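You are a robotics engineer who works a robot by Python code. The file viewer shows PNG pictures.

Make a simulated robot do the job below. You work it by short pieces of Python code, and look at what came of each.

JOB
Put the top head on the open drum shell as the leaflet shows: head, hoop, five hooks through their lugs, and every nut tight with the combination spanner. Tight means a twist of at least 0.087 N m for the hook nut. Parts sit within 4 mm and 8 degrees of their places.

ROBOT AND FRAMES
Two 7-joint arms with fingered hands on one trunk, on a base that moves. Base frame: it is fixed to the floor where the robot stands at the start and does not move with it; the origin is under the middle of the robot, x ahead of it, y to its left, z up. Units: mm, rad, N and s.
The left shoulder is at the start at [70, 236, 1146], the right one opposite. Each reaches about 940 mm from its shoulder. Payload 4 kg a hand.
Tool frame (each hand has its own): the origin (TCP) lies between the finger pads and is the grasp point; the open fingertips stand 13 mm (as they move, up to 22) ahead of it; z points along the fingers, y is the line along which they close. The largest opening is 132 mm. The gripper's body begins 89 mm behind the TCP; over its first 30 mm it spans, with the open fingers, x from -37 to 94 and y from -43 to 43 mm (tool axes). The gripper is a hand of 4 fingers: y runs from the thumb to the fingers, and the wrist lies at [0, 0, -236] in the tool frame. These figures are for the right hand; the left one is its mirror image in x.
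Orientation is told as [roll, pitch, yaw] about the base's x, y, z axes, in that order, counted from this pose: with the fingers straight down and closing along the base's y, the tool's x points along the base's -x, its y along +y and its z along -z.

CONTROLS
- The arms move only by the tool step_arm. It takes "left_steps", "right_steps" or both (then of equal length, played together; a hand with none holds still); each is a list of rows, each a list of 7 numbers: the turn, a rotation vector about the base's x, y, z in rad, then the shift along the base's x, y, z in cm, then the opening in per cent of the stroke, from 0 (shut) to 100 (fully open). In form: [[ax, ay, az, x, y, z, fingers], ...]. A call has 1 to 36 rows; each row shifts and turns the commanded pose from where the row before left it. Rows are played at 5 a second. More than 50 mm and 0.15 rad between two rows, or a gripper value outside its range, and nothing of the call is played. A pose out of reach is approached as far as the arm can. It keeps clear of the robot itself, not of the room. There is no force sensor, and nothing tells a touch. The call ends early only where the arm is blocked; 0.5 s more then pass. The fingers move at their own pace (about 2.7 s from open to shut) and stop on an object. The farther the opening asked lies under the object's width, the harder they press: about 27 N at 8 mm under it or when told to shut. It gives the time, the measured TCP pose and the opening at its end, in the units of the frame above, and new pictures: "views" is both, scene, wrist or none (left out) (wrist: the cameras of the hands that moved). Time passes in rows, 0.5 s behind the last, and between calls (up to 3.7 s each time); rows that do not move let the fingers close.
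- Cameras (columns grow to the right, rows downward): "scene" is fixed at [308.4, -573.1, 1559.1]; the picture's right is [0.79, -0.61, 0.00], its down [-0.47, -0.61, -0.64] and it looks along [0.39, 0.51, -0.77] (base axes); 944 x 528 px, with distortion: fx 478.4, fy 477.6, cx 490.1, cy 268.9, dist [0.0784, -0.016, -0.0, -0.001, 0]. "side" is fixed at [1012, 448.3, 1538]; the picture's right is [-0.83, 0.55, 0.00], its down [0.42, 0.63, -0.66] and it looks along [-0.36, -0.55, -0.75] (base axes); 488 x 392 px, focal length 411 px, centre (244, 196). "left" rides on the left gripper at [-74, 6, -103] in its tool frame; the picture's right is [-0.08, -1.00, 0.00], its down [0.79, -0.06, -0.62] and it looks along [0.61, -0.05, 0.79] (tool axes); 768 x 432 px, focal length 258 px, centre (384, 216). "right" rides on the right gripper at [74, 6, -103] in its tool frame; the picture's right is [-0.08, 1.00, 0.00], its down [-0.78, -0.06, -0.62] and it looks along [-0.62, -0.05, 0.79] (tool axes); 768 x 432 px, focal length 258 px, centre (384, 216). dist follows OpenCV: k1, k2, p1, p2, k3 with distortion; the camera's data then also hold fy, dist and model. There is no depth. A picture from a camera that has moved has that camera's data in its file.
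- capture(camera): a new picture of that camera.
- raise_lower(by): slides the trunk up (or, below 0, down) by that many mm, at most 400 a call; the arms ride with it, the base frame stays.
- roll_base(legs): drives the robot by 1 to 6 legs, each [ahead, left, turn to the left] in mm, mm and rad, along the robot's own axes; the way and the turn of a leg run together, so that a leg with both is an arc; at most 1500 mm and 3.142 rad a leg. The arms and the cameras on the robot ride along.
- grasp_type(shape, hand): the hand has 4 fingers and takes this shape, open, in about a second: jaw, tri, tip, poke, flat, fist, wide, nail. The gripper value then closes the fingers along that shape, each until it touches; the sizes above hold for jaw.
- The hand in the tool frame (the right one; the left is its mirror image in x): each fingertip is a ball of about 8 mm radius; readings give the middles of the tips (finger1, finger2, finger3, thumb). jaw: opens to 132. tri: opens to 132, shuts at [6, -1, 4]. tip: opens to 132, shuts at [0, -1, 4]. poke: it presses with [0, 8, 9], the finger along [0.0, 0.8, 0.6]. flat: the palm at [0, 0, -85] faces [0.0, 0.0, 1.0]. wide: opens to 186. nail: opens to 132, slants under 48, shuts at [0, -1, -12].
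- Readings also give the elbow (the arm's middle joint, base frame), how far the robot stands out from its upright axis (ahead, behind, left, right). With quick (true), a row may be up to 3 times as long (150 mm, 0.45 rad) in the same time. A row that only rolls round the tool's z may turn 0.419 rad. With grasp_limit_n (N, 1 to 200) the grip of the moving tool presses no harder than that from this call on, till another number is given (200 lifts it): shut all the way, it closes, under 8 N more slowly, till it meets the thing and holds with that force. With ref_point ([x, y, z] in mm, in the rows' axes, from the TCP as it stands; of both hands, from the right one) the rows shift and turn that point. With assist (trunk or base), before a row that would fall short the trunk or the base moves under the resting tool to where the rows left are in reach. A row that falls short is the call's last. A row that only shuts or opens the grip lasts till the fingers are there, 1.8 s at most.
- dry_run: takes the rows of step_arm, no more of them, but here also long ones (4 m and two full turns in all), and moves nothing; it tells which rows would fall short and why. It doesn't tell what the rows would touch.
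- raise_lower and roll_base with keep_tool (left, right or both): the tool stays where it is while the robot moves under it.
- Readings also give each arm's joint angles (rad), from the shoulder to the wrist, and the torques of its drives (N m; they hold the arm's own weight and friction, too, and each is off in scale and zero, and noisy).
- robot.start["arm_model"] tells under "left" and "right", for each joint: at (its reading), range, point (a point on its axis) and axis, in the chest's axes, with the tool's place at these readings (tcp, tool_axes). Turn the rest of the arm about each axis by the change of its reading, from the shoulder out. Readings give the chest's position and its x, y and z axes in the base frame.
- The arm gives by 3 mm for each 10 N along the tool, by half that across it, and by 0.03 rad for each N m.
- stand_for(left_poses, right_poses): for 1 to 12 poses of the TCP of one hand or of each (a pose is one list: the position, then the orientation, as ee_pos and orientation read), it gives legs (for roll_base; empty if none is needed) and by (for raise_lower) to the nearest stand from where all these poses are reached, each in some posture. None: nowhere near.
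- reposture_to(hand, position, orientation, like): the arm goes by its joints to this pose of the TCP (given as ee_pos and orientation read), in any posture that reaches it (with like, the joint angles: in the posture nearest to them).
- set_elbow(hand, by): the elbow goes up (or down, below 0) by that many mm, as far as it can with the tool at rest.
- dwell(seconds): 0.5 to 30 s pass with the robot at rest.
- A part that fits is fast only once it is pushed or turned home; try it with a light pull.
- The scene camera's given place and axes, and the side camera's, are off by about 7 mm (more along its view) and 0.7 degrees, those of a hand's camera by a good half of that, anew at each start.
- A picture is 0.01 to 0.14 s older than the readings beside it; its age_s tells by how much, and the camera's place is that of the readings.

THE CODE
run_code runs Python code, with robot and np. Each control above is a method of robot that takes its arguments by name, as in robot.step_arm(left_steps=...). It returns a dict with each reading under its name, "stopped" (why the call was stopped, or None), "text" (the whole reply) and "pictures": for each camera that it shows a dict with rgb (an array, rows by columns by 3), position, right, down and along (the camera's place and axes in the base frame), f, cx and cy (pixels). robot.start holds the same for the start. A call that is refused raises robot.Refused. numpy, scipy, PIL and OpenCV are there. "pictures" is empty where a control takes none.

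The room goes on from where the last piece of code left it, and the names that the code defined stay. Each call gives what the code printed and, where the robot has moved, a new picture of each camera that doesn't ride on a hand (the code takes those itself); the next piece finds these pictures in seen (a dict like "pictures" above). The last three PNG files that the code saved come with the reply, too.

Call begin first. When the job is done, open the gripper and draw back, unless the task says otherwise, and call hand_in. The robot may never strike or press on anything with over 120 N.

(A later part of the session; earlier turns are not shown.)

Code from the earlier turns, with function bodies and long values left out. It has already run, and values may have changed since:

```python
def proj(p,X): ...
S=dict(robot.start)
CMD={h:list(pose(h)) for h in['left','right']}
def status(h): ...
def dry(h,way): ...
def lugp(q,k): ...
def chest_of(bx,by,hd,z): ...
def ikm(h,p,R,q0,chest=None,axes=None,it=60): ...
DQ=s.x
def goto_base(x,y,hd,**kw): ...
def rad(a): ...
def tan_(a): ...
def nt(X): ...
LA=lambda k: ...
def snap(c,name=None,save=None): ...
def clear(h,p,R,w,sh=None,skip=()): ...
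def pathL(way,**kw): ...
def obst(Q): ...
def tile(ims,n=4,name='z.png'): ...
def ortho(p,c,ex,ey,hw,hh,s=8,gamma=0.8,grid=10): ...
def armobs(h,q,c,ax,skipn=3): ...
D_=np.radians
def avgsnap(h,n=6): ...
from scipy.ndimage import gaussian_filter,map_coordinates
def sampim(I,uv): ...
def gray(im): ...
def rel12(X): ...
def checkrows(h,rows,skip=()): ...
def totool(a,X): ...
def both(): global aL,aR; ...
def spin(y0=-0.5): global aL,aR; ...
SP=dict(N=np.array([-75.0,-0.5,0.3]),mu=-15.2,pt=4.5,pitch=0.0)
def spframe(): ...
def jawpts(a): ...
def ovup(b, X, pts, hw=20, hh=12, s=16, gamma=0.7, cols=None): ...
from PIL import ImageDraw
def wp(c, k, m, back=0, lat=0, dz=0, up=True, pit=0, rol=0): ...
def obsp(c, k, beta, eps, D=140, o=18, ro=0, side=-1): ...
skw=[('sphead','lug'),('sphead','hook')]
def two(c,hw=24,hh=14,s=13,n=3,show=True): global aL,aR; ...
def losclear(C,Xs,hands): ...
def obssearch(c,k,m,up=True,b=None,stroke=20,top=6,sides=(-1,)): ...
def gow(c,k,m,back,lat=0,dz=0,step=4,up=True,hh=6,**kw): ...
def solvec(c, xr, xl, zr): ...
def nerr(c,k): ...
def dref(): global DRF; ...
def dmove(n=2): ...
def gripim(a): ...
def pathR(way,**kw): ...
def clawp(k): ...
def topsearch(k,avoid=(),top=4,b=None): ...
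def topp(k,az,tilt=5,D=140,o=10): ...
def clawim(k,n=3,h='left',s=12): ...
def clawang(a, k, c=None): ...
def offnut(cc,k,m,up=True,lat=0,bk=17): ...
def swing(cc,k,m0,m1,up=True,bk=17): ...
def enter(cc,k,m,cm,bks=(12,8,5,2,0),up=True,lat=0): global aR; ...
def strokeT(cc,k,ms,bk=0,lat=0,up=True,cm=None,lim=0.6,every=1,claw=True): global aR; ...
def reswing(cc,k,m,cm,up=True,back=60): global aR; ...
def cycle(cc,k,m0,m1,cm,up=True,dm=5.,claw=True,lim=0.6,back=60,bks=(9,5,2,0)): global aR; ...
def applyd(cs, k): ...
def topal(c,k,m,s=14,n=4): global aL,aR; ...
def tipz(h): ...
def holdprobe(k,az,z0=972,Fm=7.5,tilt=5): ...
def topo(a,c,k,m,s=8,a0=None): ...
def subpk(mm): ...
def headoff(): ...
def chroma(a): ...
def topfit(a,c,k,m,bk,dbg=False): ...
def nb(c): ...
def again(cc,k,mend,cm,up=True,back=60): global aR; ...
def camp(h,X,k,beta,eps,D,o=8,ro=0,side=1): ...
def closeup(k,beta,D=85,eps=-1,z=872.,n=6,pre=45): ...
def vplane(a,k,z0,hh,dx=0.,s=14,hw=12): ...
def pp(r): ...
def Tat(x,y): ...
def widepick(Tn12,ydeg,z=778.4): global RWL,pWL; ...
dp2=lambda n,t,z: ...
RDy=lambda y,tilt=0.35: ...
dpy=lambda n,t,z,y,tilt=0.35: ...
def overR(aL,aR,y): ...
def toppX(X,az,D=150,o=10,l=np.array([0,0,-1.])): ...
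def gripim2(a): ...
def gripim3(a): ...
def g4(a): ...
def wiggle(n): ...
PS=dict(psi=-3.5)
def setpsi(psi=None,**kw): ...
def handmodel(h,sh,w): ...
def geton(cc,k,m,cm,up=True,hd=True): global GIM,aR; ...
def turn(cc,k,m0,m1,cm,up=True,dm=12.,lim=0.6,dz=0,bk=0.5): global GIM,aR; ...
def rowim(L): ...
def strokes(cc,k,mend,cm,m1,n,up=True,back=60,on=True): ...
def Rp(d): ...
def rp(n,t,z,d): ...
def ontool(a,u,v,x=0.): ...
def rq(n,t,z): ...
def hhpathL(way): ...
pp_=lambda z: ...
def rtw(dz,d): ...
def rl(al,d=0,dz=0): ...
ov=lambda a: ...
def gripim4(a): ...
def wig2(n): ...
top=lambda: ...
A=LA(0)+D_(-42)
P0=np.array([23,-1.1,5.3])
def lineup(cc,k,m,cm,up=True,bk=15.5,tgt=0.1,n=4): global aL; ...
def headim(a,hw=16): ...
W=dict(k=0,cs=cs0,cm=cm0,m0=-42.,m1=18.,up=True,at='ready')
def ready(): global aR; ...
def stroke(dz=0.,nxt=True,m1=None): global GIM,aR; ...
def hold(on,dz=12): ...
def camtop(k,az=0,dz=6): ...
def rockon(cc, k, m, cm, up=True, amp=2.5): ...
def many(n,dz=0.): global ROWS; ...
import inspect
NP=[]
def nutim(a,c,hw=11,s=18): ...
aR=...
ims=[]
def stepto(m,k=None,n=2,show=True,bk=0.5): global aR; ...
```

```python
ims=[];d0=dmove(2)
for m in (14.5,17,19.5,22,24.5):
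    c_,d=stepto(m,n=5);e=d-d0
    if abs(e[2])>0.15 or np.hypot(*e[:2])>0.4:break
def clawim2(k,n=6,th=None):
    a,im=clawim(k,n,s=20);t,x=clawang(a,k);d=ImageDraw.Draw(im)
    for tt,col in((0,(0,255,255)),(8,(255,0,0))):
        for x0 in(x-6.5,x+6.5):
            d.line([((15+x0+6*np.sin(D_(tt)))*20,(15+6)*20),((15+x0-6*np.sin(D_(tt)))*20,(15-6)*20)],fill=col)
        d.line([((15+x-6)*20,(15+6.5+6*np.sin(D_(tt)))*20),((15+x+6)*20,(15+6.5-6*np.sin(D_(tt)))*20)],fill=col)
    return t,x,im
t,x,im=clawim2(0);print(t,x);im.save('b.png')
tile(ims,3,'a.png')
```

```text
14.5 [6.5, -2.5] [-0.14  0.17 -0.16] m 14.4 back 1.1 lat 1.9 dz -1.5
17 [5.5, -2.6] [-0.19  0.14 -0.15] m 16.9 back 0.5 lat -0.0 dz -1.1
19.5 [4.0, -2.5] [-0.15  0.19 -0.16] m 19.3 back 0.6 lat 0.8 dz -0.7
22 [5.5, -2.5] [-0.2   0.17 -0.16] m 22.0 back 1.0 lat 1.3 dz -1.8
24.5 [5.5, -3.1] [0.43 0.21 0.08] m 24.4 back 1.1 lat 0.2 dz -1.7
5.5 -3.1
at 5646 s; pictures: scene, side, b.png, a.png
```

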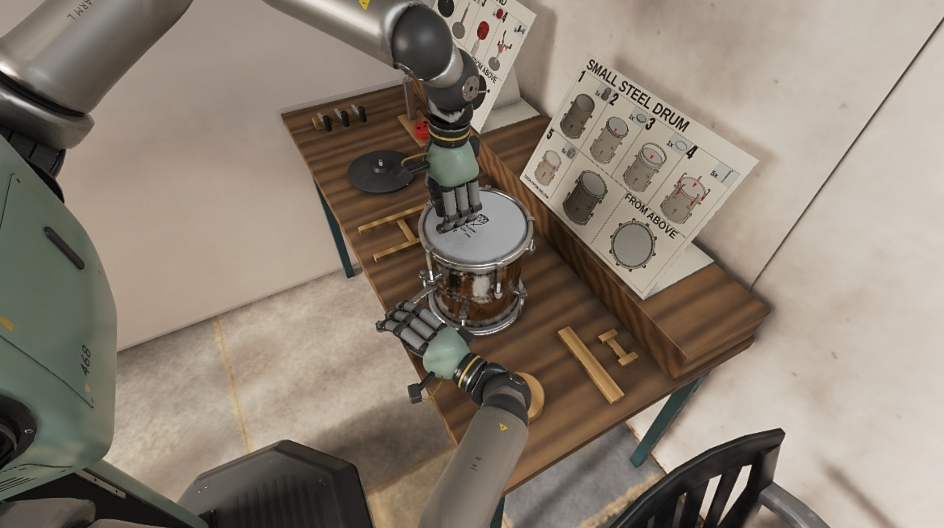

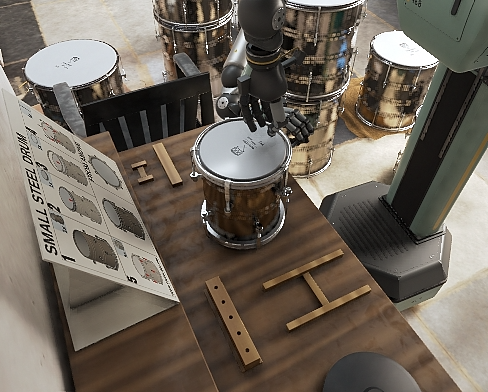

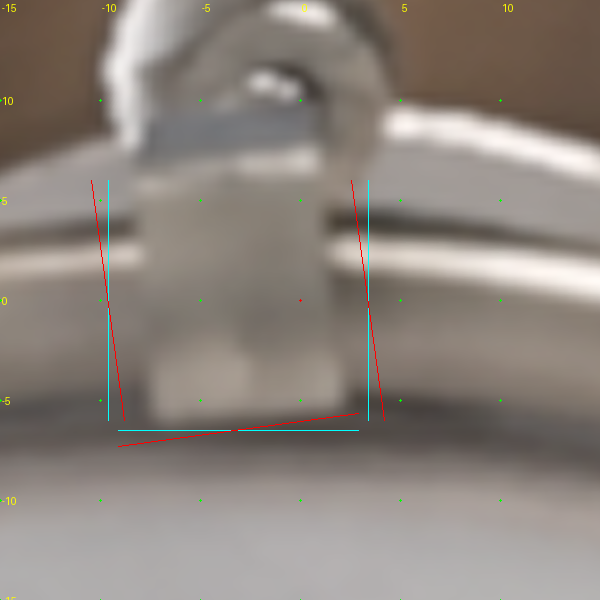

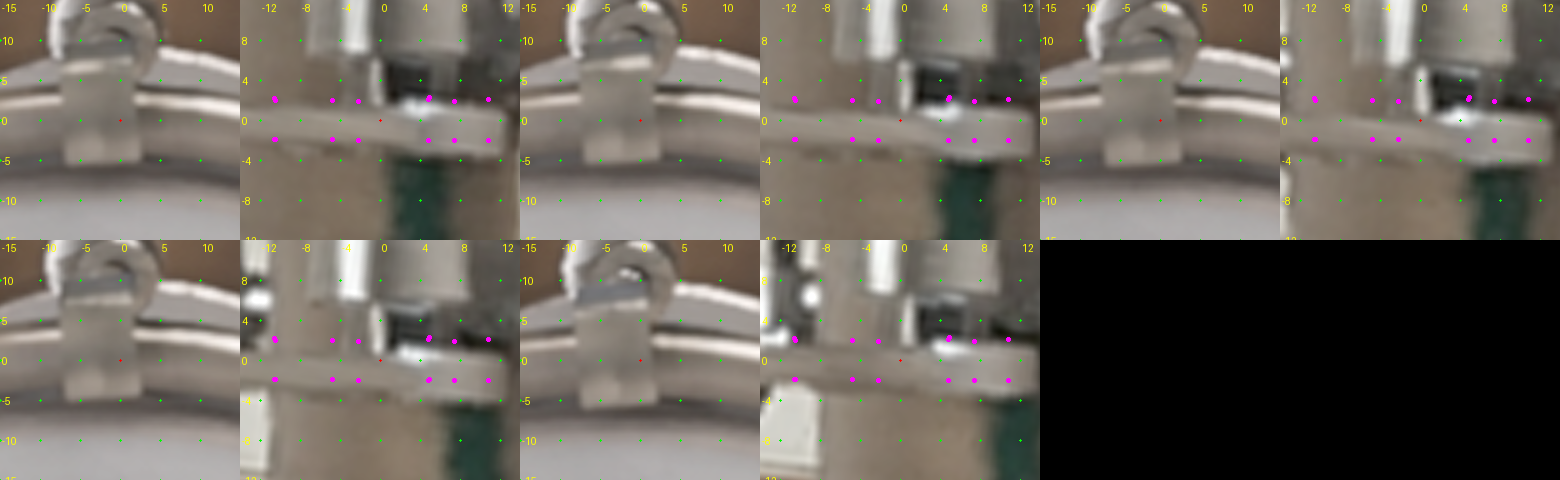

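```python
offnut(W['cs'],0,23,bk=15.5);W['cs'],W['cm']=applyd([W['cs'],W['cm']],0)
aL=avgsnap('left',2);r=topfit(aL,W['cm'],0,23,15.5);aR=avgsnap('right',2);print(r[:4],nerr(W['cm'],0));t,x,im=clawim2(0);print(t,x)
tile([r[4],headim(aR),im.resize((400,400))],3,'a.png')
print(S['robot x, y, heading'],{k:v for k,v in S.items() if 'chest' in k or 'trunk' in k})
def rk2(k,ms,b,z=None,dq=None,seeds=None):
    z=z or S['chest'][2] if 'chest' in S else z
    c,ax=chest_of(*b,z);best=None;cs=np.r_[lugp(DQ,k)[:2],875]
    for s_ in seeds or [np.array(S['right_joint angles'])]:
        q=s_;out=[]
        for m in ms:
            q,mg,j=ikm('right',*wp(cs,k,m,8),q,c,ax,it=40);out.append((m,round(float(mg),2),j,armobs('right',q,c,ax)[:2] if mg>0 else None))
    return out
print([k for k in S.keys()])
```

```text
(array([ 1.9 , 15.28]), array([3.2, 1.4]), np.float64(0.076), np.float64(0.07)) m 22.9 back 14.9 lat 1.2 dz -1.6
5.0 -3.5
[17.5, -53.6, -0.205] {'trunk travel left (down, up)': [-670.0, 270.0], 'chest position': [27.1, -53.9, 1190.8], 'chest axes': [[0.979, -0.2038, -0.0041], [0.2038, 0.979, 0.0005], [0.004, -0.0013, 1.0]]}
['stopped', 'text', 'time_s', 'left_ee_pos', 'left_orientation', 'left_grip_width', 'left_shape', 'left_fingertips', 'left_joint angles', 'left_joint torques', 'left_elbow', 'right_ee_pos', 'right_orientation', 'right_grip_width', 'right_shape', 'right_fingertips', 'right_joint angles', 'right_joint torques', 'right_elbow', 'trunk travel left (down, up)', 'robot x, y, heading', 'stands out', 'chest position', 'chest axes', 'pictures', 'arm_model', "right joints allow a turn about the tool's z of", 'right hand out of reach, approached as far as the arm can', "left joints allow a turn about the tool's z of", 'left hand out of reach, approached as far as the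 arm can', 'stopped in row 7 (left hand)']
at 5647 s; pictures: scene, side, a.png
```

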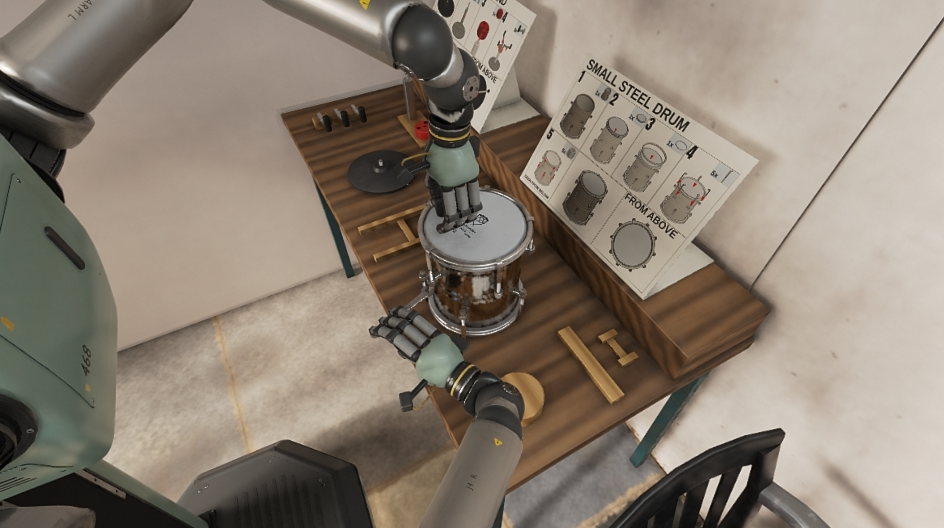

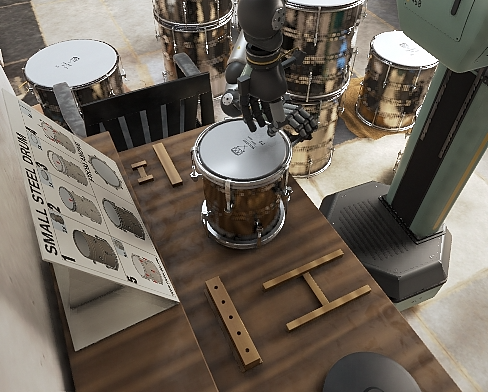

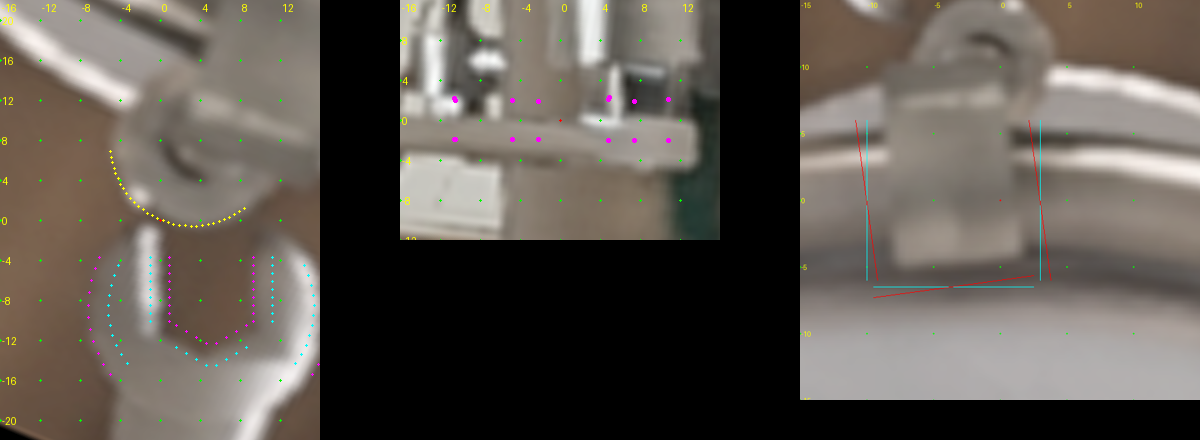

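```python
N0=SP['N'].copy();setpsi(-4.1,pitch=-0.45+0.9);dN=aR['tR']@(SP['N']-N0);print(dN)
if dN[2]>0:setpsi(-4.1,pitch=-0.45-0.9);print(aR['tR']@(SP['N']-N0))
print(SP,PS)
def rk2(k,ms,b,z=1190,s_=None):
    c,ax=chest_of(*b,z);cs=np.r_[lugp(DQ,k)[:2],875];q=np.array(S['right_joint angles']) if s_ is None else s_;out=[]
    for m in ms:
        q,mg,j=ikm('right',*wp(cs,k,m,8),q,c,ax,it=30);out.append((m,round(float(mg),2),j,armobs('right',q,c,ax)[0] if mg>0 else None))
    return out
for b in[(17.5,-53.6,-0.205),(100,-120,-0.1),(150,-120,0),(170,-60,-0.14),(150,-200,0.1)]:
    print(b,round(nt(np.r_[b[:2],0])[0]),rk2(1,[-88,-70,-50,-38,-26,-16,-6],b))
for b in[(17.5,-53.6,-0.205),(50,150,-0.205),(100,250,-0.205),(150,300,-0.2),(200,400,-0.4)]:
    print(b,round(nt(np.r_[b[:2],0])[0]),rk2(4,[40,25,10,-10,-25,-40,-55],b))
for k,ms in((1,range(-100,0,10)),(4,range(-60,60,10))):
    cs=np.r_[lugp(DQ,k)[:2],875];print(k,[(m,clear('right',*wp(cs,k,m,0),1.2,skip=skw)) for m in ms])
print(skw)
```

```text
[ 0.132 -0.628 -1.943]
{'N': array([-100.878,   -1.37 ,   -3.629]), 'mu': 8.9, 'pt': 4.5, 'pitch': 0.45} {'psi': -4.1}
(17.5, -53.6, -0.205) 25 [(-88, 0.91, 4, 59), (-70, 0.92, 6, 40), (-50, 0.36, 6, 38), (-38, -1.0, 6, None), (-26, -1.0, 6, None), (-16, -1.0, 6, None), (-6, -1.0, 6, None)]
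(100, -120, -0.1) 116 [(-88, 0.59, 4, 47), (-70, 0.76, 4, 40), (-50, 0.75, 6, 38), (-38, 0.46, 6, 39), (-26, 0.16, 6, 41), (-16, -0.12, 6, None), (-6, -1.0, 6, None)]
(150, -120, 0) 165 [(-88, 0.42, 4, 50), (-70, 0.57, 4, 40), (-50, 0.82, 4, 38), (-38, 0.61, 6, 39), (-26, 0.35, 6, 41), (-16, 0.14, 6, 47), (-6, -0.06, 6, None)]
(170, -60, -0.14) 177 [(-88, 0.46, 4, 59), (-70, 0.63, 4, 40), (-50, 0.73, 6, 38), (-38, 0.47, 6, 39), (-26, 0.21, 6, 41), (-16, 0.02, 6, 47), (-6, -0.2, 6, None)]
(150, -200, 0.1) 176 [(-88, 0.41, 4, 28), (-70, 0.51, 4, 30), (-50, 0.72, 4, 32), (-38, 0.8, 6, 39), (-26, 0.54, 6, 41), (-16, 0.31, 6, 47), (-6, 0.1, 6, 51)]
(17.5, -53.6, -0.205) 25 [(40, 0.66, 2, 56), (25, 0.49, 2, 70), (10, 0.27, 2, 78), (-10, -0.14, 2, None), (-25, -0.58, 2, None), (-40, -1.0, 2, None), (-55, -1.0, 2, None)]
(50, 150, -0.205) 29 [(40, 0.64, 4, 56), (25, 0.61, 4, 70), (10, 0.67, 4, 78), (-10, 0.44, 5, 65), (-25, 0.22, 2, 59), (-40, -0.07, 2, None), (-55, -0.49, 2, None)]
(100, 250, -0.205) 64 [(40, 0.56, 4, 56), (25, 0.48, 4, 70), (10, 0.48, 4, 78), (-10, 0.45, 5, 65), (-25, 0.36, 5, 59), (-40, 0.22, 2, 56), (-55, -0.03, 2, None)]
(150, 300, -0.2) 107 [(40, 0.51, 4, 56), (25, 0.41, 4, 70), (10, 0.38, 4, 78), (-10, 0.39, 5, 65), (-25, 0.36, 5, 59), (-40, 0.34, 5, 56), (-55, 0.12, 2, 54)]
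(200, 400, -0.4) 142 [(40, 0.66, 4, 56), (25, 0.52, 4, 70), (10, 0.43, 4, 78), (-10, 0.43, 4, 65), (-25, 0.38, 5, 59), (-40, 0.35, 5, 56), (-55, 0.3, 2, 53)]
1 [(-100, (3.6, 'sphandle', 'shell')), (-90, (5.9, 'sphead', 'shell')), (-80, (5.9, 'sphead', 'shell')), (-70, (6.1, 'sphead', 'shell')), (-60, (6.3, 'sphead', 'shell')), (-50, (6.1, 'sphead', 'shell')), (-40, (6.2, 'sphead', 'shell')), (-30, (6.6, 'sphead', 'shell')), (-20, (7.3, 'sphead', 'shell')), (-10, (-24.5, 'wrist', 'shelf'))]
4 [(-60, (6.3, 'sphead', 'shell')), (-50, (6.1, 'sphead', 'shell')), (-40, (6.2, 'sphead', 'shell')), (-30, (6.6, 'sphead', 'shell')), (-20, (7.3, 'sphead', 'shell')), (-10, (7.7, 'sphandle', 'lug4')), (0, (7.7, 'sphandle', 'lug4')), (10, (7.7, 'sphandle', 'lug4')), (20, (7.3, 'sphead', 'shell')), (30, (6.6, 'sphead', 'shell')), (40, (6.2, 'sphead', 'shell')), (50, (6.1, 'sphead', 'shell'))]
[('sphead', 'lug'), ('sphead', 'hook')]
at 5647 s; pictures: none, as the robot has not moved
```

```python
def lk(k,b,azs=(0,20,40,60,80),z=1190):
    c,ax=chest_of(*b,z);q=np.array(S['left_joint angles']);out=[]
    for az in azs:
        q,mg,j=ikm('left',*camtop(k,az),q,c,ax,it=40);out.append((az,round(float(mg),2),j,clear('left',*camtop(k,az),15.6)))
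    return out
B1=(135,-125,-0.03)
print(lk(1,B1));print(lk(4,(50,150,-0.205),(0,-20,-40,-60,-80)))
gow(W['cs'],0,15,55,step=15);pathL([(CMD['left'][0]+[0,0,50],CMD['left'][1],None)],quiet=True)
print(S['stands out'])
goto_base(*B1,keep_tool='both');print(status('left'));print(status('right'));print(dmove(1))
aR=avgsnap('right',2);tile([gripim4(aR),headim(aR)],1,'a.png')
```

```text
[(0, 0.17, 2, (21.0, 'thumbtip', 'shell')), (20, 0.32, 2, (18.0, 'fintip', 'hoop')), (40, 0.36, 5, (20.5, 'fintip', 'shell')), (60, 0.37, 5, (21.7, 'fintip', 'shell')), (80, 0.11, 7, (22.3, 'fintip', 'shell'))]
[(0, 0.15, 3, (18.4, 'fintip', 'hoop')), (-20, -0.02, 3, (18.9, 'thumbtip', 'hoop')), (-40, -0.09, 3, (21.1, 'thumbtip', 'shell')), (-60, -0.06, 3, (22.3, 'fintip', 'shell')), (-80, 0.01, 2, (21.9, 'fintip', 'shell'))]
hand-hand (157.7, 'fintip', 'sphead')
[661.0, 288.0, 351.0, 528.0]
base None [141.7, -123.2, -0.028] [[617.9, -70.1, 1052.7], [410.0, -112.4, 874.6]]
left p=[ 617.9  -70.1 1052.7] o=[-0.005 -0.086  3.14 ] w=15.6 err=[0. 0. 0.] aerr=[0. 0. 0.] q=[ 2.33  0.3  -2.04  1.8  -1.21  0.73  1.48]
right p=[ 410.  -112.4  874.6] o=[ 1.65  -0.009  0.166] w=0.5 err=[0. 0. 0.] aerr=[0. 0. 0.] q=[ 0.84  0.98 -1.81  2.07  0.02  0.68  0.64]
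[-0.01  0.01  0.  ]
at 5654 s; pictures: scene, side, a.png
```

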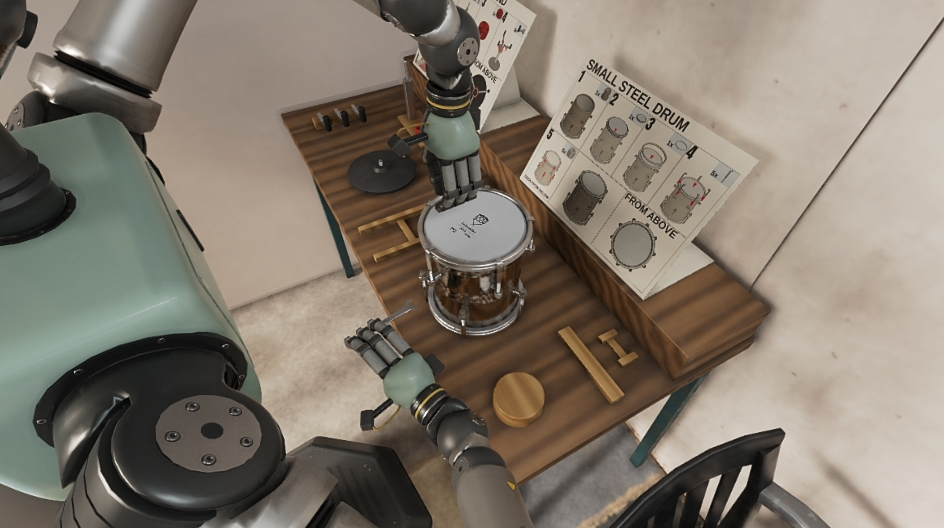

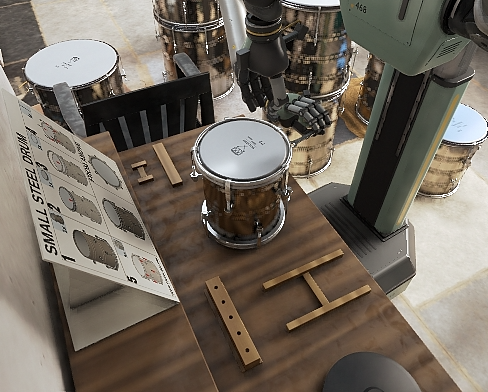

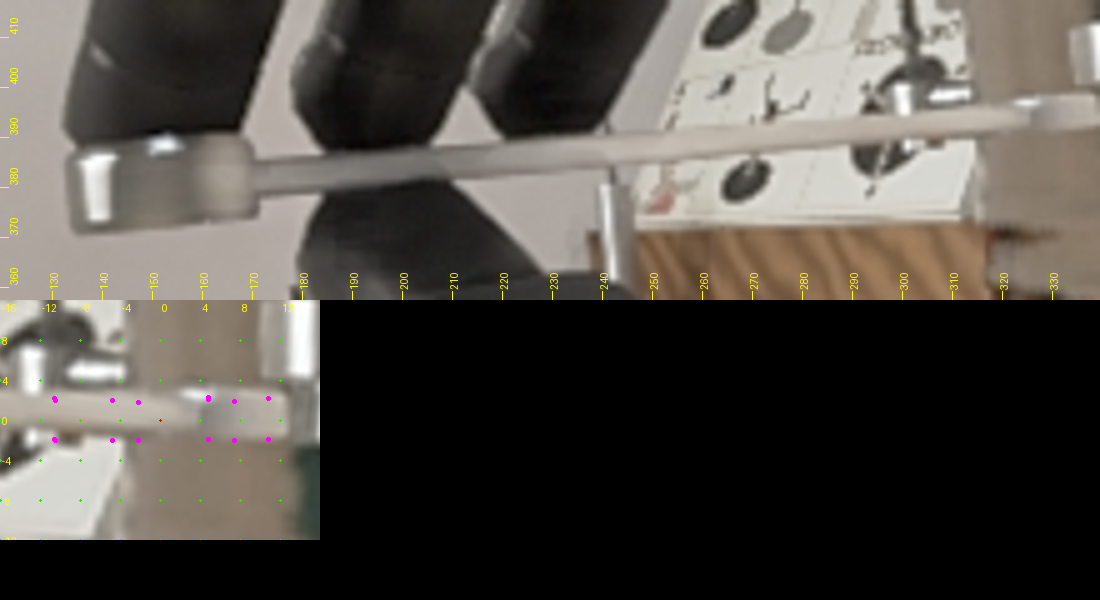

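```python
p_,R_=camtop(1,45);pathL([(p_+[0,0,40],R_,None),(p_,R_,None)],quiet=True)
c1=np.r_[lugp(DQ,1)[:2],875.2]
way=[wp(c1,1,-38,90),wp(c1,1,-38,50),wp(c1,1,-38,26)];print(dry('right',way)[:300])
pathR(way,step=20,skip=skw,tol=4)
aR=avgsnap('right',4);aL=avgsnap('left',3);r=topfit(aL,c1,1,-38,26-6);t,x,im=clawim2(1);print(r[:4],t,x,nerr(c1,1))
A=LA(1)-D_(38)
tile([ortho(aL,c1+12*rad(A),tan_(A),-rad(A),24,30,s=8,grid=4,gamma=0.7),ovup(aR,c1,jawpts(aR),24,14,12),im.resize((400,400))],3,'a.png');print(status('left'));print(status('right'))
```

```text
hand-hand (181.5, 'thumbtip', 'sphead')
every row is in reach
right fingertips at the last pose, as now bent (base frame): [[511.0, -246.0, 883.0], [531.0, -235.0, 884.0], [551.0, -223.0, 884.0], [532.0, -235.0, 867.0]]
REFUSED clearance (1.9, 'wrist', 'chair', 8)
Traceback (most recent call last):
  File "code751", line 4, in <module>
    pathR(way,step=20,skip=skw,tol=4)
    ~~~~~^^^^^^^^^^^^^^^^^^^^^^^^^^^^
  File "code588", line 7, in pathR
    return path('right',way,**kw)
  File "code63", line 67, in path
    if c[0]<tol:print('REFUSED clearance',c);raise Stop()
                                             ^^^^^^^^^^^^
Stop
at 5657 s; pictures: scene, side
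```

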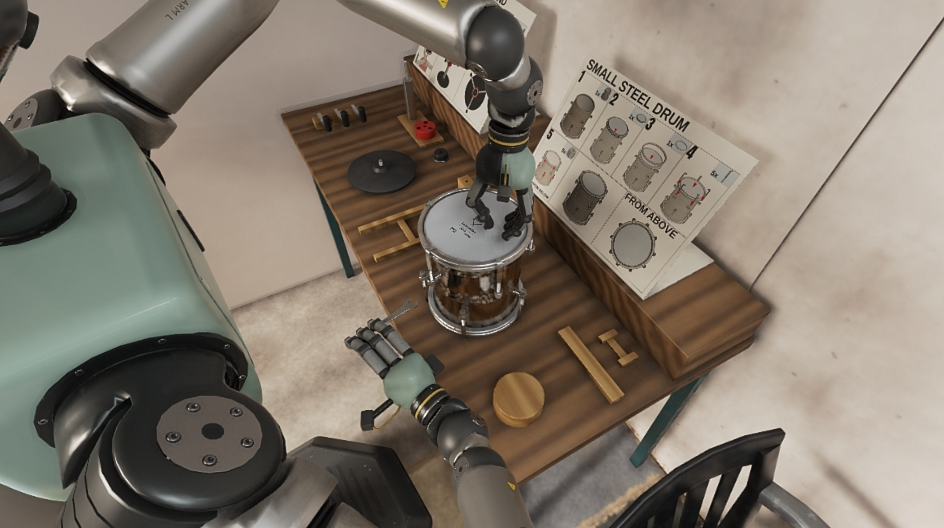

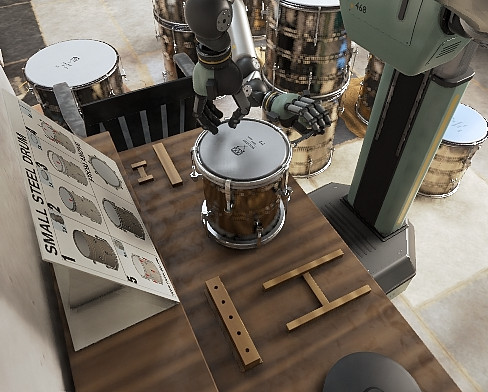

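```python
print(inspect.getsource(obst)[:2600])
for m in(-80,-70,-60,-50,-38,-26):
    p_,R_=wp(c1,1,m,17);print(m,np.round(p_-236*R_[:,2]),clear('right',p_,R_,1,skip=skw+[('sp','')]),clear('right',*wp(c1,1,m,30),1,skip=skw+[('sp','')]))
```

```text
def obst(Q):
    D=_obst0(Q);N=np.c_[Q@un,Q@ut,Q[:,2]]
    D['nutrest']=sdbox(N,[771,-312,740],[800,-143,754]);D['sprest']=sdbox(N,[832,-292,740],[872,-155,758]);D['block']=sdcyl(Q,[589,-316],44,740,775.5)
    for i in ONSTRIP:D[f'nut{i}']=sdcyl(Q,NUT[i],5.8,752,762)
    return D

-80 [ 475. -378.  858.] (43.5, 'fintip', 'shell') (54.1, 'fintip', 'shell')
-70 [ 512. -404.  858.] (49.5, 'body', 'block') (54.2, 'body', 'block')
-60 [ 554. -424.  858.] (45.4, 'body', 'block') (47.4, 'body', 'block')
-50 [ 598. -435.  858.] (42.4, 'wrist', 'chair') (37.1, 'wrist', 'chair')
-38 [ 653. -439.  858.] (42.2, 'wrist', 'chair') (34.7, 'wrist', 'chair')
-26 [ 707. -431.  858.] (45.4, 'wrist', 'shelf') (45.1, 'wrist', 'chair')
at 5657 s; pictures: none, as the robot has not moved
```

```python
way=[wp(c1,1,-60,110),wp(c1,1,-55,60),wp(c1,1,-45,35),wp(c1,1,-38,21)]
pathR(way,step=20,skip=skw,tol=6)
aR=avgsnap('right',4);aL=avgsnap('left',3);r=topfit(aL,c1,1,-38,21);t,x,im=clawim2(1);print(r[:4],t,x,nerr(c1,1))
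A=LA(1)-D_(38)
tile([ortho(aL,c1+12*rad(A),tan_(A),-rad(A),24,30,s=8,grid=4,gamma=0.7),r[4],ovup(aR,c1,jawpts(aR),24,14,12),im.resize((400,400))],2,'a.png');print(status('left'));print(status('right'))
```

```text
right p=[ 537.8 -234.2  875.7] o=[ 1.651 -0.007  0.503] w=0.0 err=[ 1.5  1.  -0.4] aerr=[0.001 0.002 0.002] q=[ 1.2   0.83 -1.91  1.48 -0.26  1.42  0.65]
(array([-2.36, 19.84]), array([ 3.8, -0.2]), np.float64(0.087), np.float64(0.103)) -2.5 -2.6 m -37.9 back 19.0 lat 0.0 dz 0.2
left p=[ 677.2 -131.6  999.6] o=[-0.046 -0.1   -2.353] w=15.6 err=[-1.3 -0.4 -0.4] aerr=[ 0.     0.001 -0.001] q=[ 2.13  0.12 -2.05  1.47 -1.2   0.7   2.15]
right p=[ 537.8 -234.2  875.7] o=[ 1.651 -0.007  0.503] w=0.0 err=[ 1.5  1.  -0.4] aerr=[0.001 0.002 0.002] q=[ 1.2   0.83 -1.91  1.48 -0.26  1.42  0.65]
at 5661 s; pictures: scene, side, a.png
```

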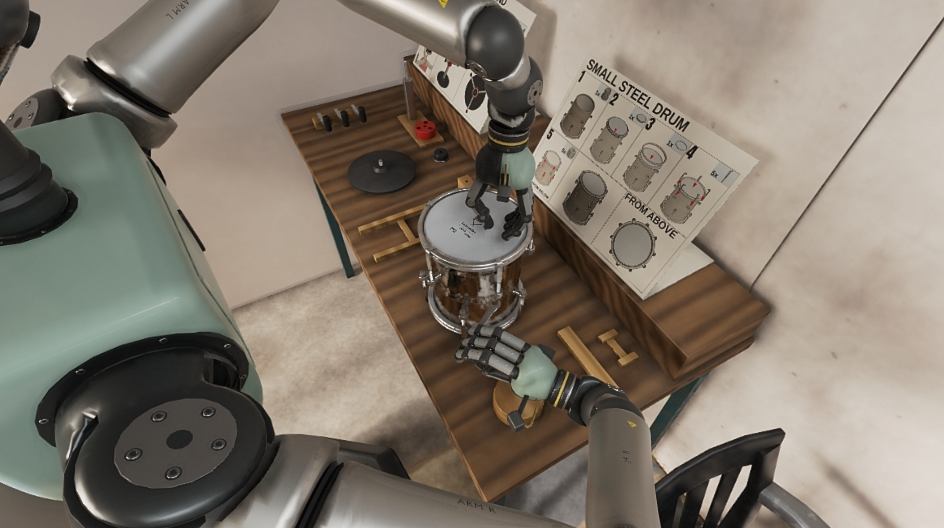

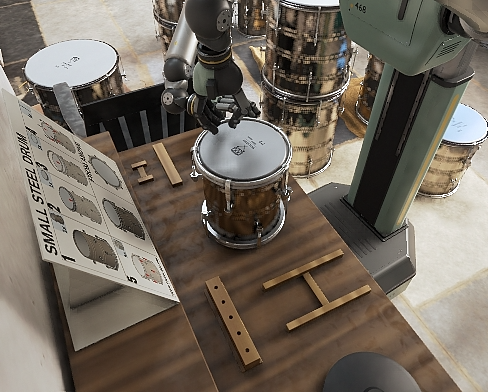

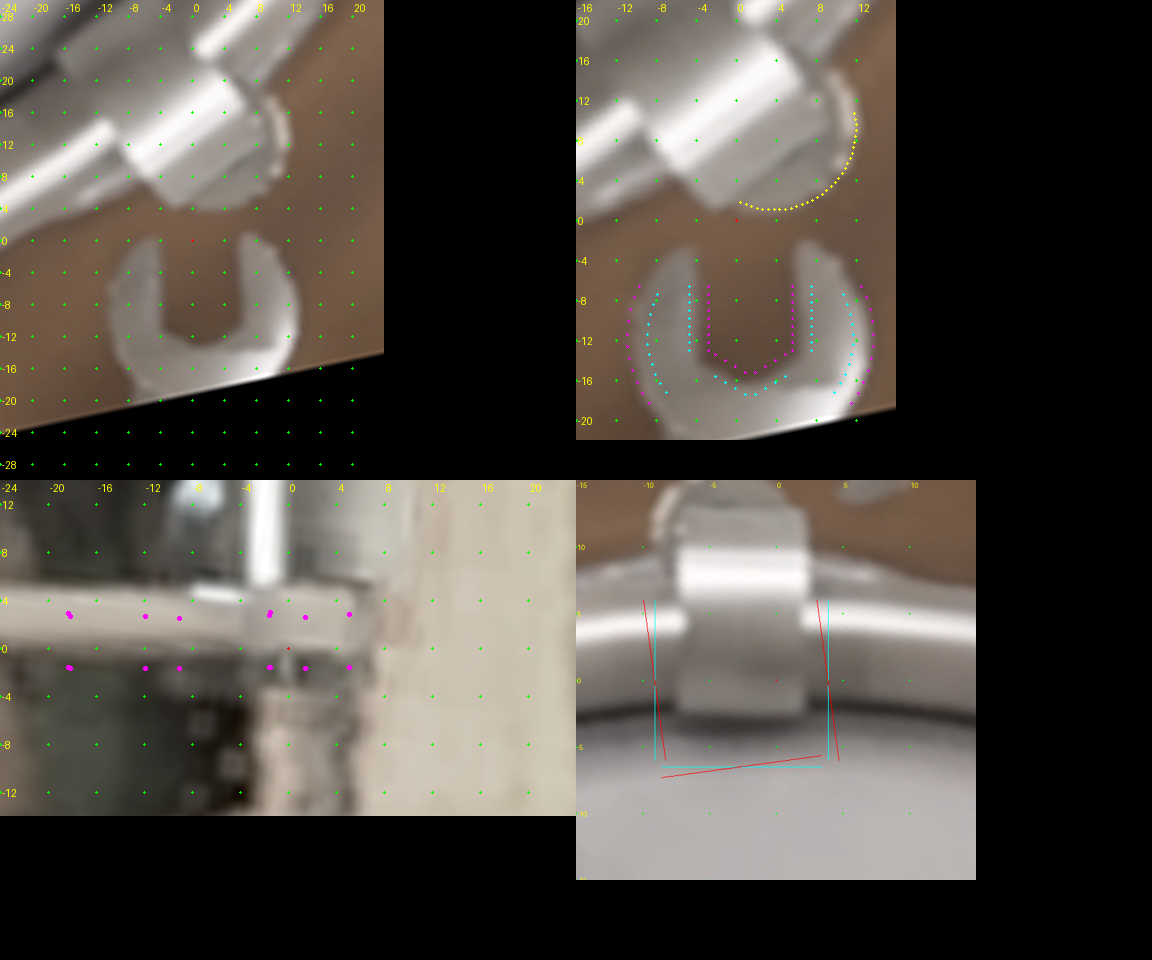

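```python
setpsi(-4.1,pitch=-0.1)
def camtop(k,az=0,dz=6,tilt=9):
    p,R=topp(k,az,tilt,140,o=13);return p+[0,0,dz],R
p_,R_=camtop(1,45,dz=10);print(clear('left',p_,R_,15.6));pathL([(p_,R_,None)],quiet=True)
W.update(k=1,cs=c1+2.4*tan_(A)+[0,0,-0.5],cm=c1+2.4*tan_(A)-0.8*rad(A)+[0,0,0.5],m0=-38.,m1=-26.,n=0)
dref();ROWS=[];g=ready();print(W['cs']-c1,W['cm']-c1);ROWS.append(rowim(g+[ovup(aR,W['cm'],jawpts(aR),20,12,10)]));tile(ROWS,1,'a.png')
```

```text
(24.2, 'fintip', 'shell')
hand-hand (120.9, 'fintip', 'sphead')
top [ 0.18 14.37]; [ 0.796 -2.33  -0.5  ] [ 2.637 -1.063  0.5  ]
at 5662 s; pictures: scene, side, a.png
```

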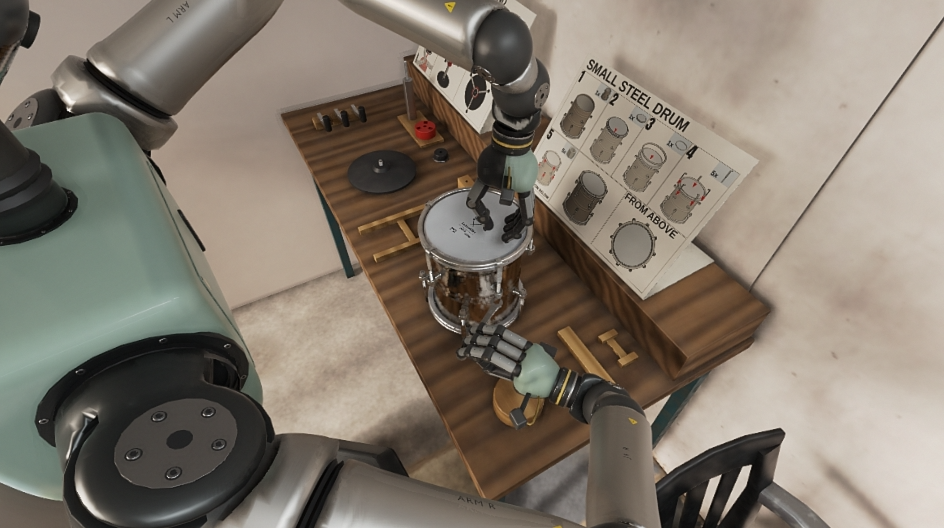

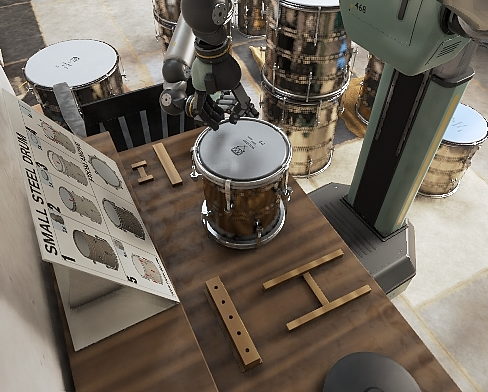

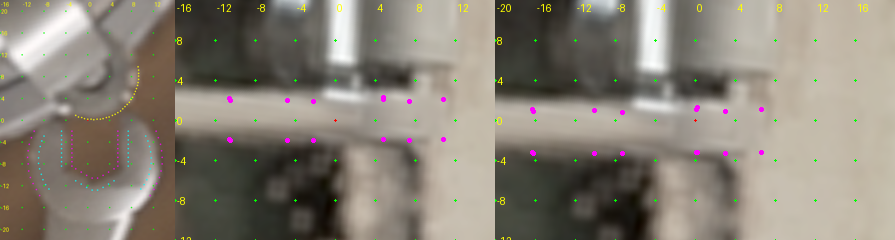

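```python
print(dry('right',[wp(W['cs'],1,m,b) for m,b in((-38,0),(-26,0),(-27,17),(-60,17),(-87,17),(-87,0))])[:200])
ROWS=[];st=stroke();print(st,W)
```

```text
every row is in reach
right fingertips at the last pose, as now bent (base frame): [[532.0, -129.0, 882.0], [553.0, -137.0, 883.0], [575.0, -144.0, 883.0], [553.0, -138.0, 866.0]]
rock: drum gave [0.5 0.3] [0.5 0.3]
-26.0 m -26.0 back 1.3 lat 0.1 dz -2.2 drum [0.02 0.01 0.01] claw [0.0, -2.8] [[0.7, 7.2, 6.1], [0.0, -9.7, 3.0]]
top [ 0.92 16.71]; top [ 0.47 16.2 ]; on {'k': 1, 'cs': array([ 645.491, -178.417,  874.7  ]), 'cm': array([ 647.089, -177.874,  875.7  ]), 'm0': -87.0, 'm1': -26.0, 'up': True, 'at': 'ready', 'm': -26.0, 'n': 0}
at 5676 s; pictures: scene, side, z.png
```

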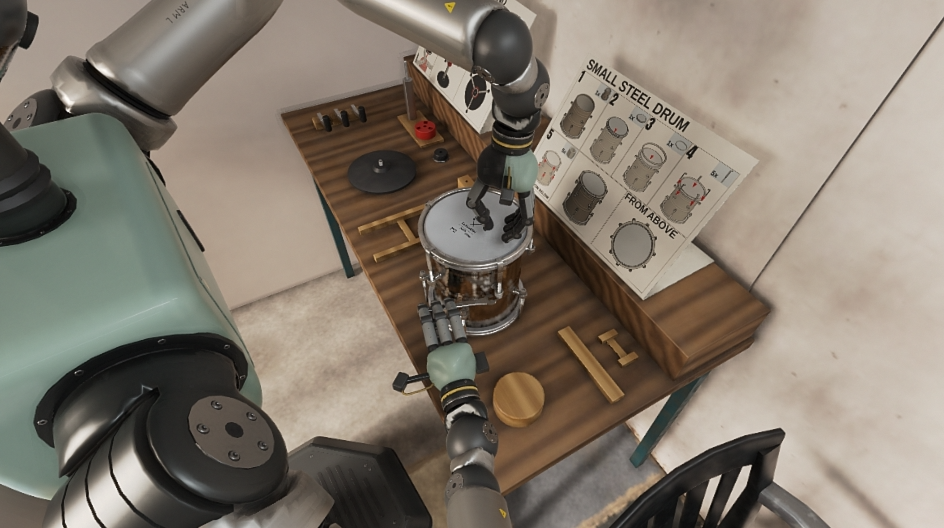

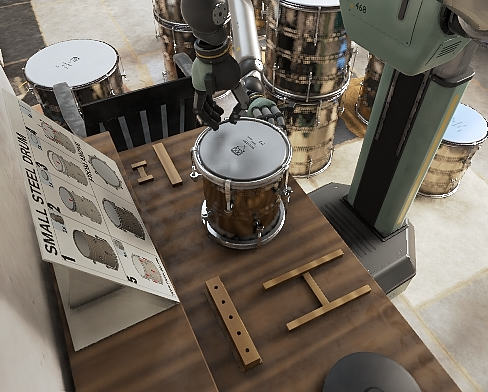

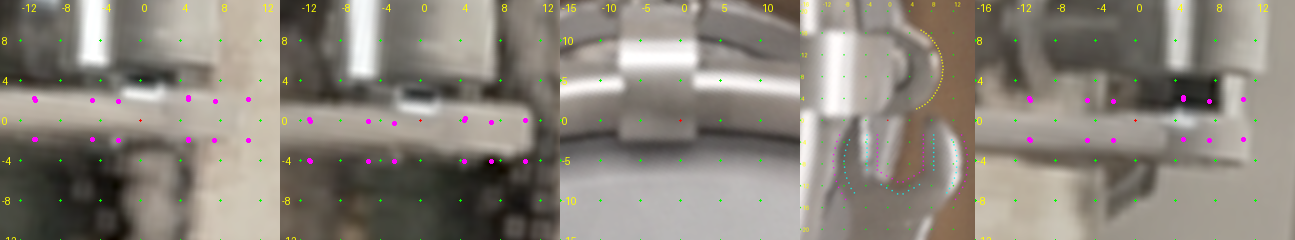

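```python
many(2,0.8)
```

```text
rock: drum gave [-0.1 -0. ] [-0.1 -0.1]
-26.0 m -25.9 back 0.9 lat -0.1 dz -0.2 drum [0.23 0.17 0.13] claw [3.5, -3.6] [[-0.4, 6.3, 6.4], [0.0, -9.7, 3.0]]
top [-1.26 16.14]; top [-1.29 15.99]; top [ 0.77 15.8 ]; rock: drum gave [-0.  -0.1] [-0.1 -0. ]
-26.0 m -25.8 back 1.0 lat 1.5 dz -1.1 drum [0.21 0.2  0.1 ] claw [-16.0, -6.0] [[-0.1, 7.1, 5.0], [0.0, -9.7, 3.0]]
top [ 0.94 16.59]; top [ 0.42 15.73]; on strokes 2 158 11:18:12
at 5714 s; pictures: scene, side, z.png
```

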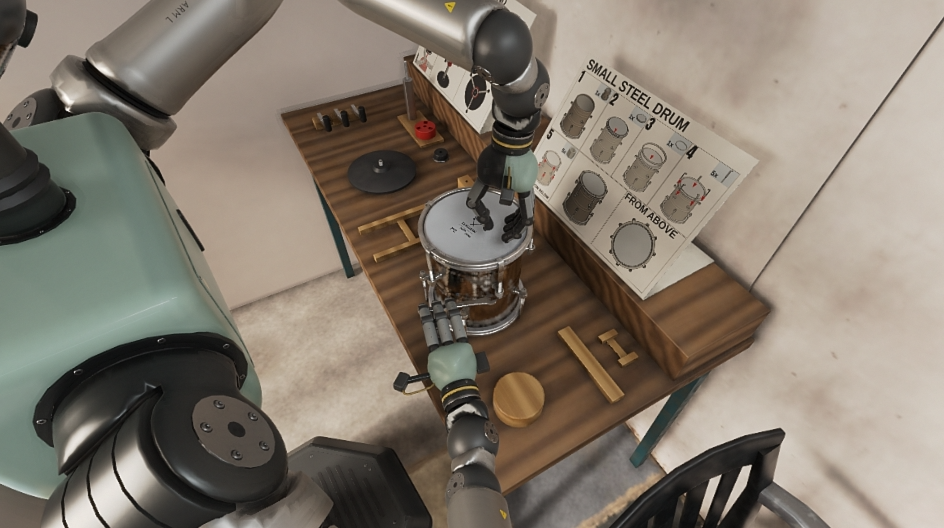

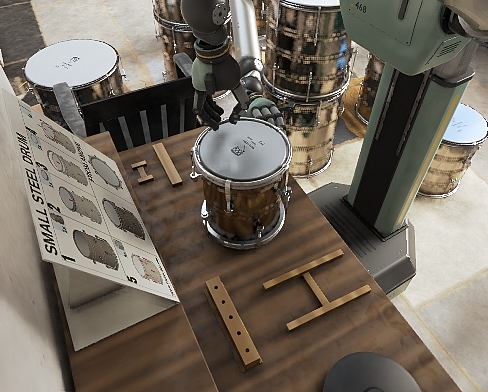

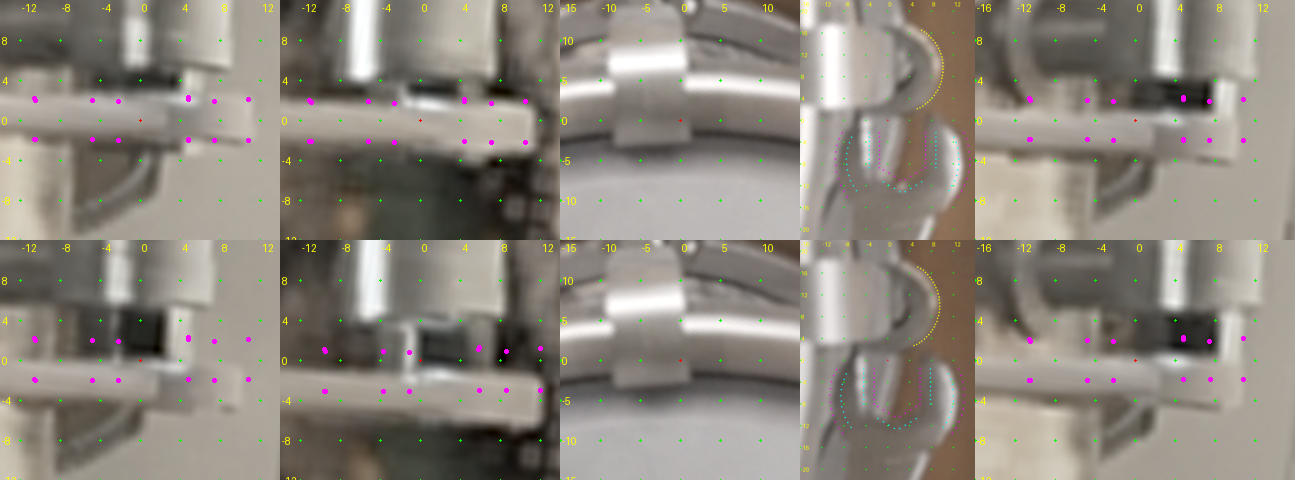

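```python
def jawdz(a):
    X=a['tp']+a['tR']@SP['N'];F=a['tR']@spframe();n=F[:,2];C=np.array(a['position']);l=X-C;u=np.cross(l,n);u/=np.linalg.norm(u)
    if u@F[:,0]<0:u=-u
    us=np.arange(-22,7,0.7);vs=np.arange(-8,8.01,0.1);Q=X+us[:,None,None]*u+vs[None,:,None]*n;uv=proj(a,Q.reshape(-1,3))
    I=np.stack([sampim(gaussian_filter(np.sqrt(a['rgb'][...,c].astype(float)+10),0.4),uv).reshape(len(us),-1) for c in range(3)],-1)
    G=np.sqrt(np.linalg.norm(np.gradient(I,axis=1),axis=2)+1e-4).mean(0);t=45;h=8
    inner=np.array([G[i+h:i+t-h+1].mean() for i in range(len(vs)-t)]);s=G[:-t]+G[t:]-1.5*inner;i=s.argmax();return round(float(vs[i]+t*0.05),1),round(float(s[i]),3)
print([(m,jawdz(a_)) for m,a_ in NP],jawdz(aR));tile([headim(a_) for m,a_ in NP]+[headim(aR)],5,'a.png')
```

```text
[(17.5, (0.1, 0.396)), (15, (3.5, 0.491)), (12.5, (4.8, 0.503)), (10, (5.4, 0.531))] (2.8, 0.59)
at 5714 s; pictures: a.png
```

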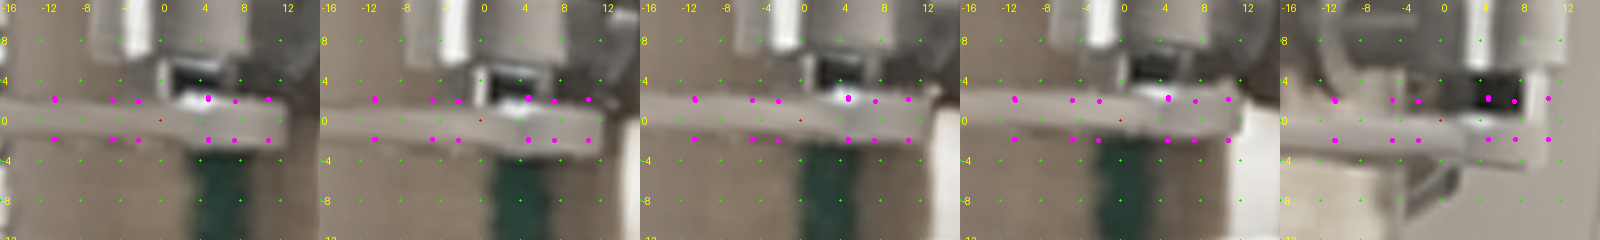

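```python
def jawdz(a,th=3.3,ret=False):
    X=a['tp']+a['tR']@SP['N'];P=a['tp']+a['tR']@P0;n=(a['tR']@spframe())[:,2]
    ss=np.linspace(0.13,0.88,70);vs=np.arange(-8,8.01,0.1);Q=(P+ss[:,None]*(X-P))[:,None,:]+vs[None,:,None]*n;uv=proj(a,Q.reshape(-1,3))
    I=np.stack([sampim(np.sqrt(a['rgb'][...,c].astype(float)+10),uv).reshape(len(ss),-1) for c in range(3)],-1)
    G=np.sqrt(np.linalg.norm(np.gradient(I,axis=1),axis=2)+1e-4);ii=np.arange(len(ss));best=(-9,)
    for d0 in np.arange(-1.6,1.61,0.2):
        for d1 in np.arange(-5,5.01,0.2):
            v=d0+(d1-d0)*(ss-0.185)/0.815;f=lambda o:G[ii,np.clip(np.round((v+o+8)*10).astype(int),0,160)].mean()
            s=f(th/2)+f(-th/2)-0.7*(f(0.4)+f(-0.4))
            if s>best[0]:best=(s,d0,d1)
    return round(float(best[2]),1),round(float(best[1]),1),round(float(best[0]),3)
for th in(2.6,3.0,3.4,3.8,4.2):print(th,[jawdz(a_,th) for m,a_ in NP],jawdz(aR,th))
```

```text
2.6 [(0.2, 0.6, 0.786), (-0.4, 0.6, 0.76), (0.8, 0.8, 0.777), (1.2, 0.8, 0.764)] (-1.6, 0.6, 0.717)
3.0 [(0.4, 0.6, 0.814), (-0.2, 0.6, 0.811), (0.8, 0.8, 0.812), (1.2, 0.8, 0.806)] (-1.4, 0.2, 0.79)
3.4 [(-0.4, 0.4, 0.84), (-1.0, 0.4, 0.831), (0.4, 0.6, 0.918), (0.8, 0.6, 0.924)] (-1.4, -0.0, 0.838)
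3.8 [(-0.4, 0.4, 0.891), (-1.0, 0.4, 0.891), (0.6, 0.4, 0.93), (1.0, 0.4, 0.936)] (-2.2, 0.2, 0.902)
4.2 [(-0.2, 0.4, 0.827), (-1.0, 0.4, 0.827), (0.6, 0.6, 0.848), (1.0, 0.6, 0.856)] (-2.4, 0.2, 0.888)
at 5714 s; pictures: none, as the robot has not moved
```

```python
def fixpitch():
    dz,d0,sc=jawdz(aR,3.9)
    if sc>0.6 and abs(dz)<4.5:setpsi(pitch=float(np.clip(SP['pitch']-dz/2.16,-2,2.2)))
    print('jaw dz',dz,'pitch',round(SP['pitch'],2),end='; ')
def ready():
    global aR
    W['cs'],W['cm'],i0=lineup(W['cs'],W['k'],W['m0'],W['cm'],W['up']);aR=avgsnap('right',2);fixpitch();W['at']='ready';return [i0.resize((175,240)),headim(aR)]
def turn(cc,k,m0,m1,cm,up=True,dm=None,lim=0.4,dz=0,bk=0.5):
    global aR,GIM
    dm=dm or (12. if W.get('n',0)<4 else 8.);stop=False;ms=list(np.arange(m0+dm,m1-3,dm))+[m1];log=[];mp=m0;d0=np.r_[DRF['x'][:2],np.degrees(DRF['x'][2]/100)]
    for i,m in enumerate(ms):
        pathR([wp(cc,k,x,bk,0,dz,up=up) for x in np.linspace(mp,m,5 if dm>9 else 4)[1:]],step=8,astep=0.07,quiet=True,skip=skw,tol=2,hh=6);mp=m
        d=np.round(dmove(1)-d0,2);stop=abs(d[2])>lim or np.hypot(*d[:2])>1.5;log.append((round(m),d.tolist()))
        if stop:print('DRUM MOVES',log[-3:]);break
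    aR=snap('right');a,ci=clawim(k,3,s=8);GIM+=[ovup(aR,cm,jawpts(aR),14,12,10),ci]
    print(round(m,1),nerr(cm,k),'drum',d,'claw',[float(x) for x in clawang(a,k)]);return m,stop
fixpitch();W['cs'][2]=875.1
many(3)
```

```text
jaw dz -2.2 pitch 0.92; rock: drum gave [-0. -0.] [-0.1  0. ]
-26.0 m -26.0 back 1.1 lat 0.9 dz -1.9 drum [ 0.02 -0.02  0.03] claw [-16.0, -5.9]
top [-0.57 15.12]; jaw dz 0.6 pitch 0.64; rock: drum gave [-0.1 -0. ] [-0.1  0. ]
-26.0 m -25.8 back -0.9 lat -1.3 dz -0.7 drum [-0.17 -0.24 -0.03] claw [4.0, -3.2]
top [-0.16 14.54]; jaw dz 0.2 pitch 0.55; rock: drum gave [0.4 0.1] [0.4 0.1]
DRUM MOVES [(-54, [0.03, -0.06, -0.0]), (-46, [0.01, -0.09, 0.01]), (-38, [-0.63, -1.01, 0.47])]
-38.0 m -38.2 back -0.7 lat 0.8 dz -1.6 drum [-0.63 -1.01  0.47] claw [-16.0, -5.6]
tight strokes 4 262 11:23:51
at 5762 s; pictures: scene, side, z.png
```

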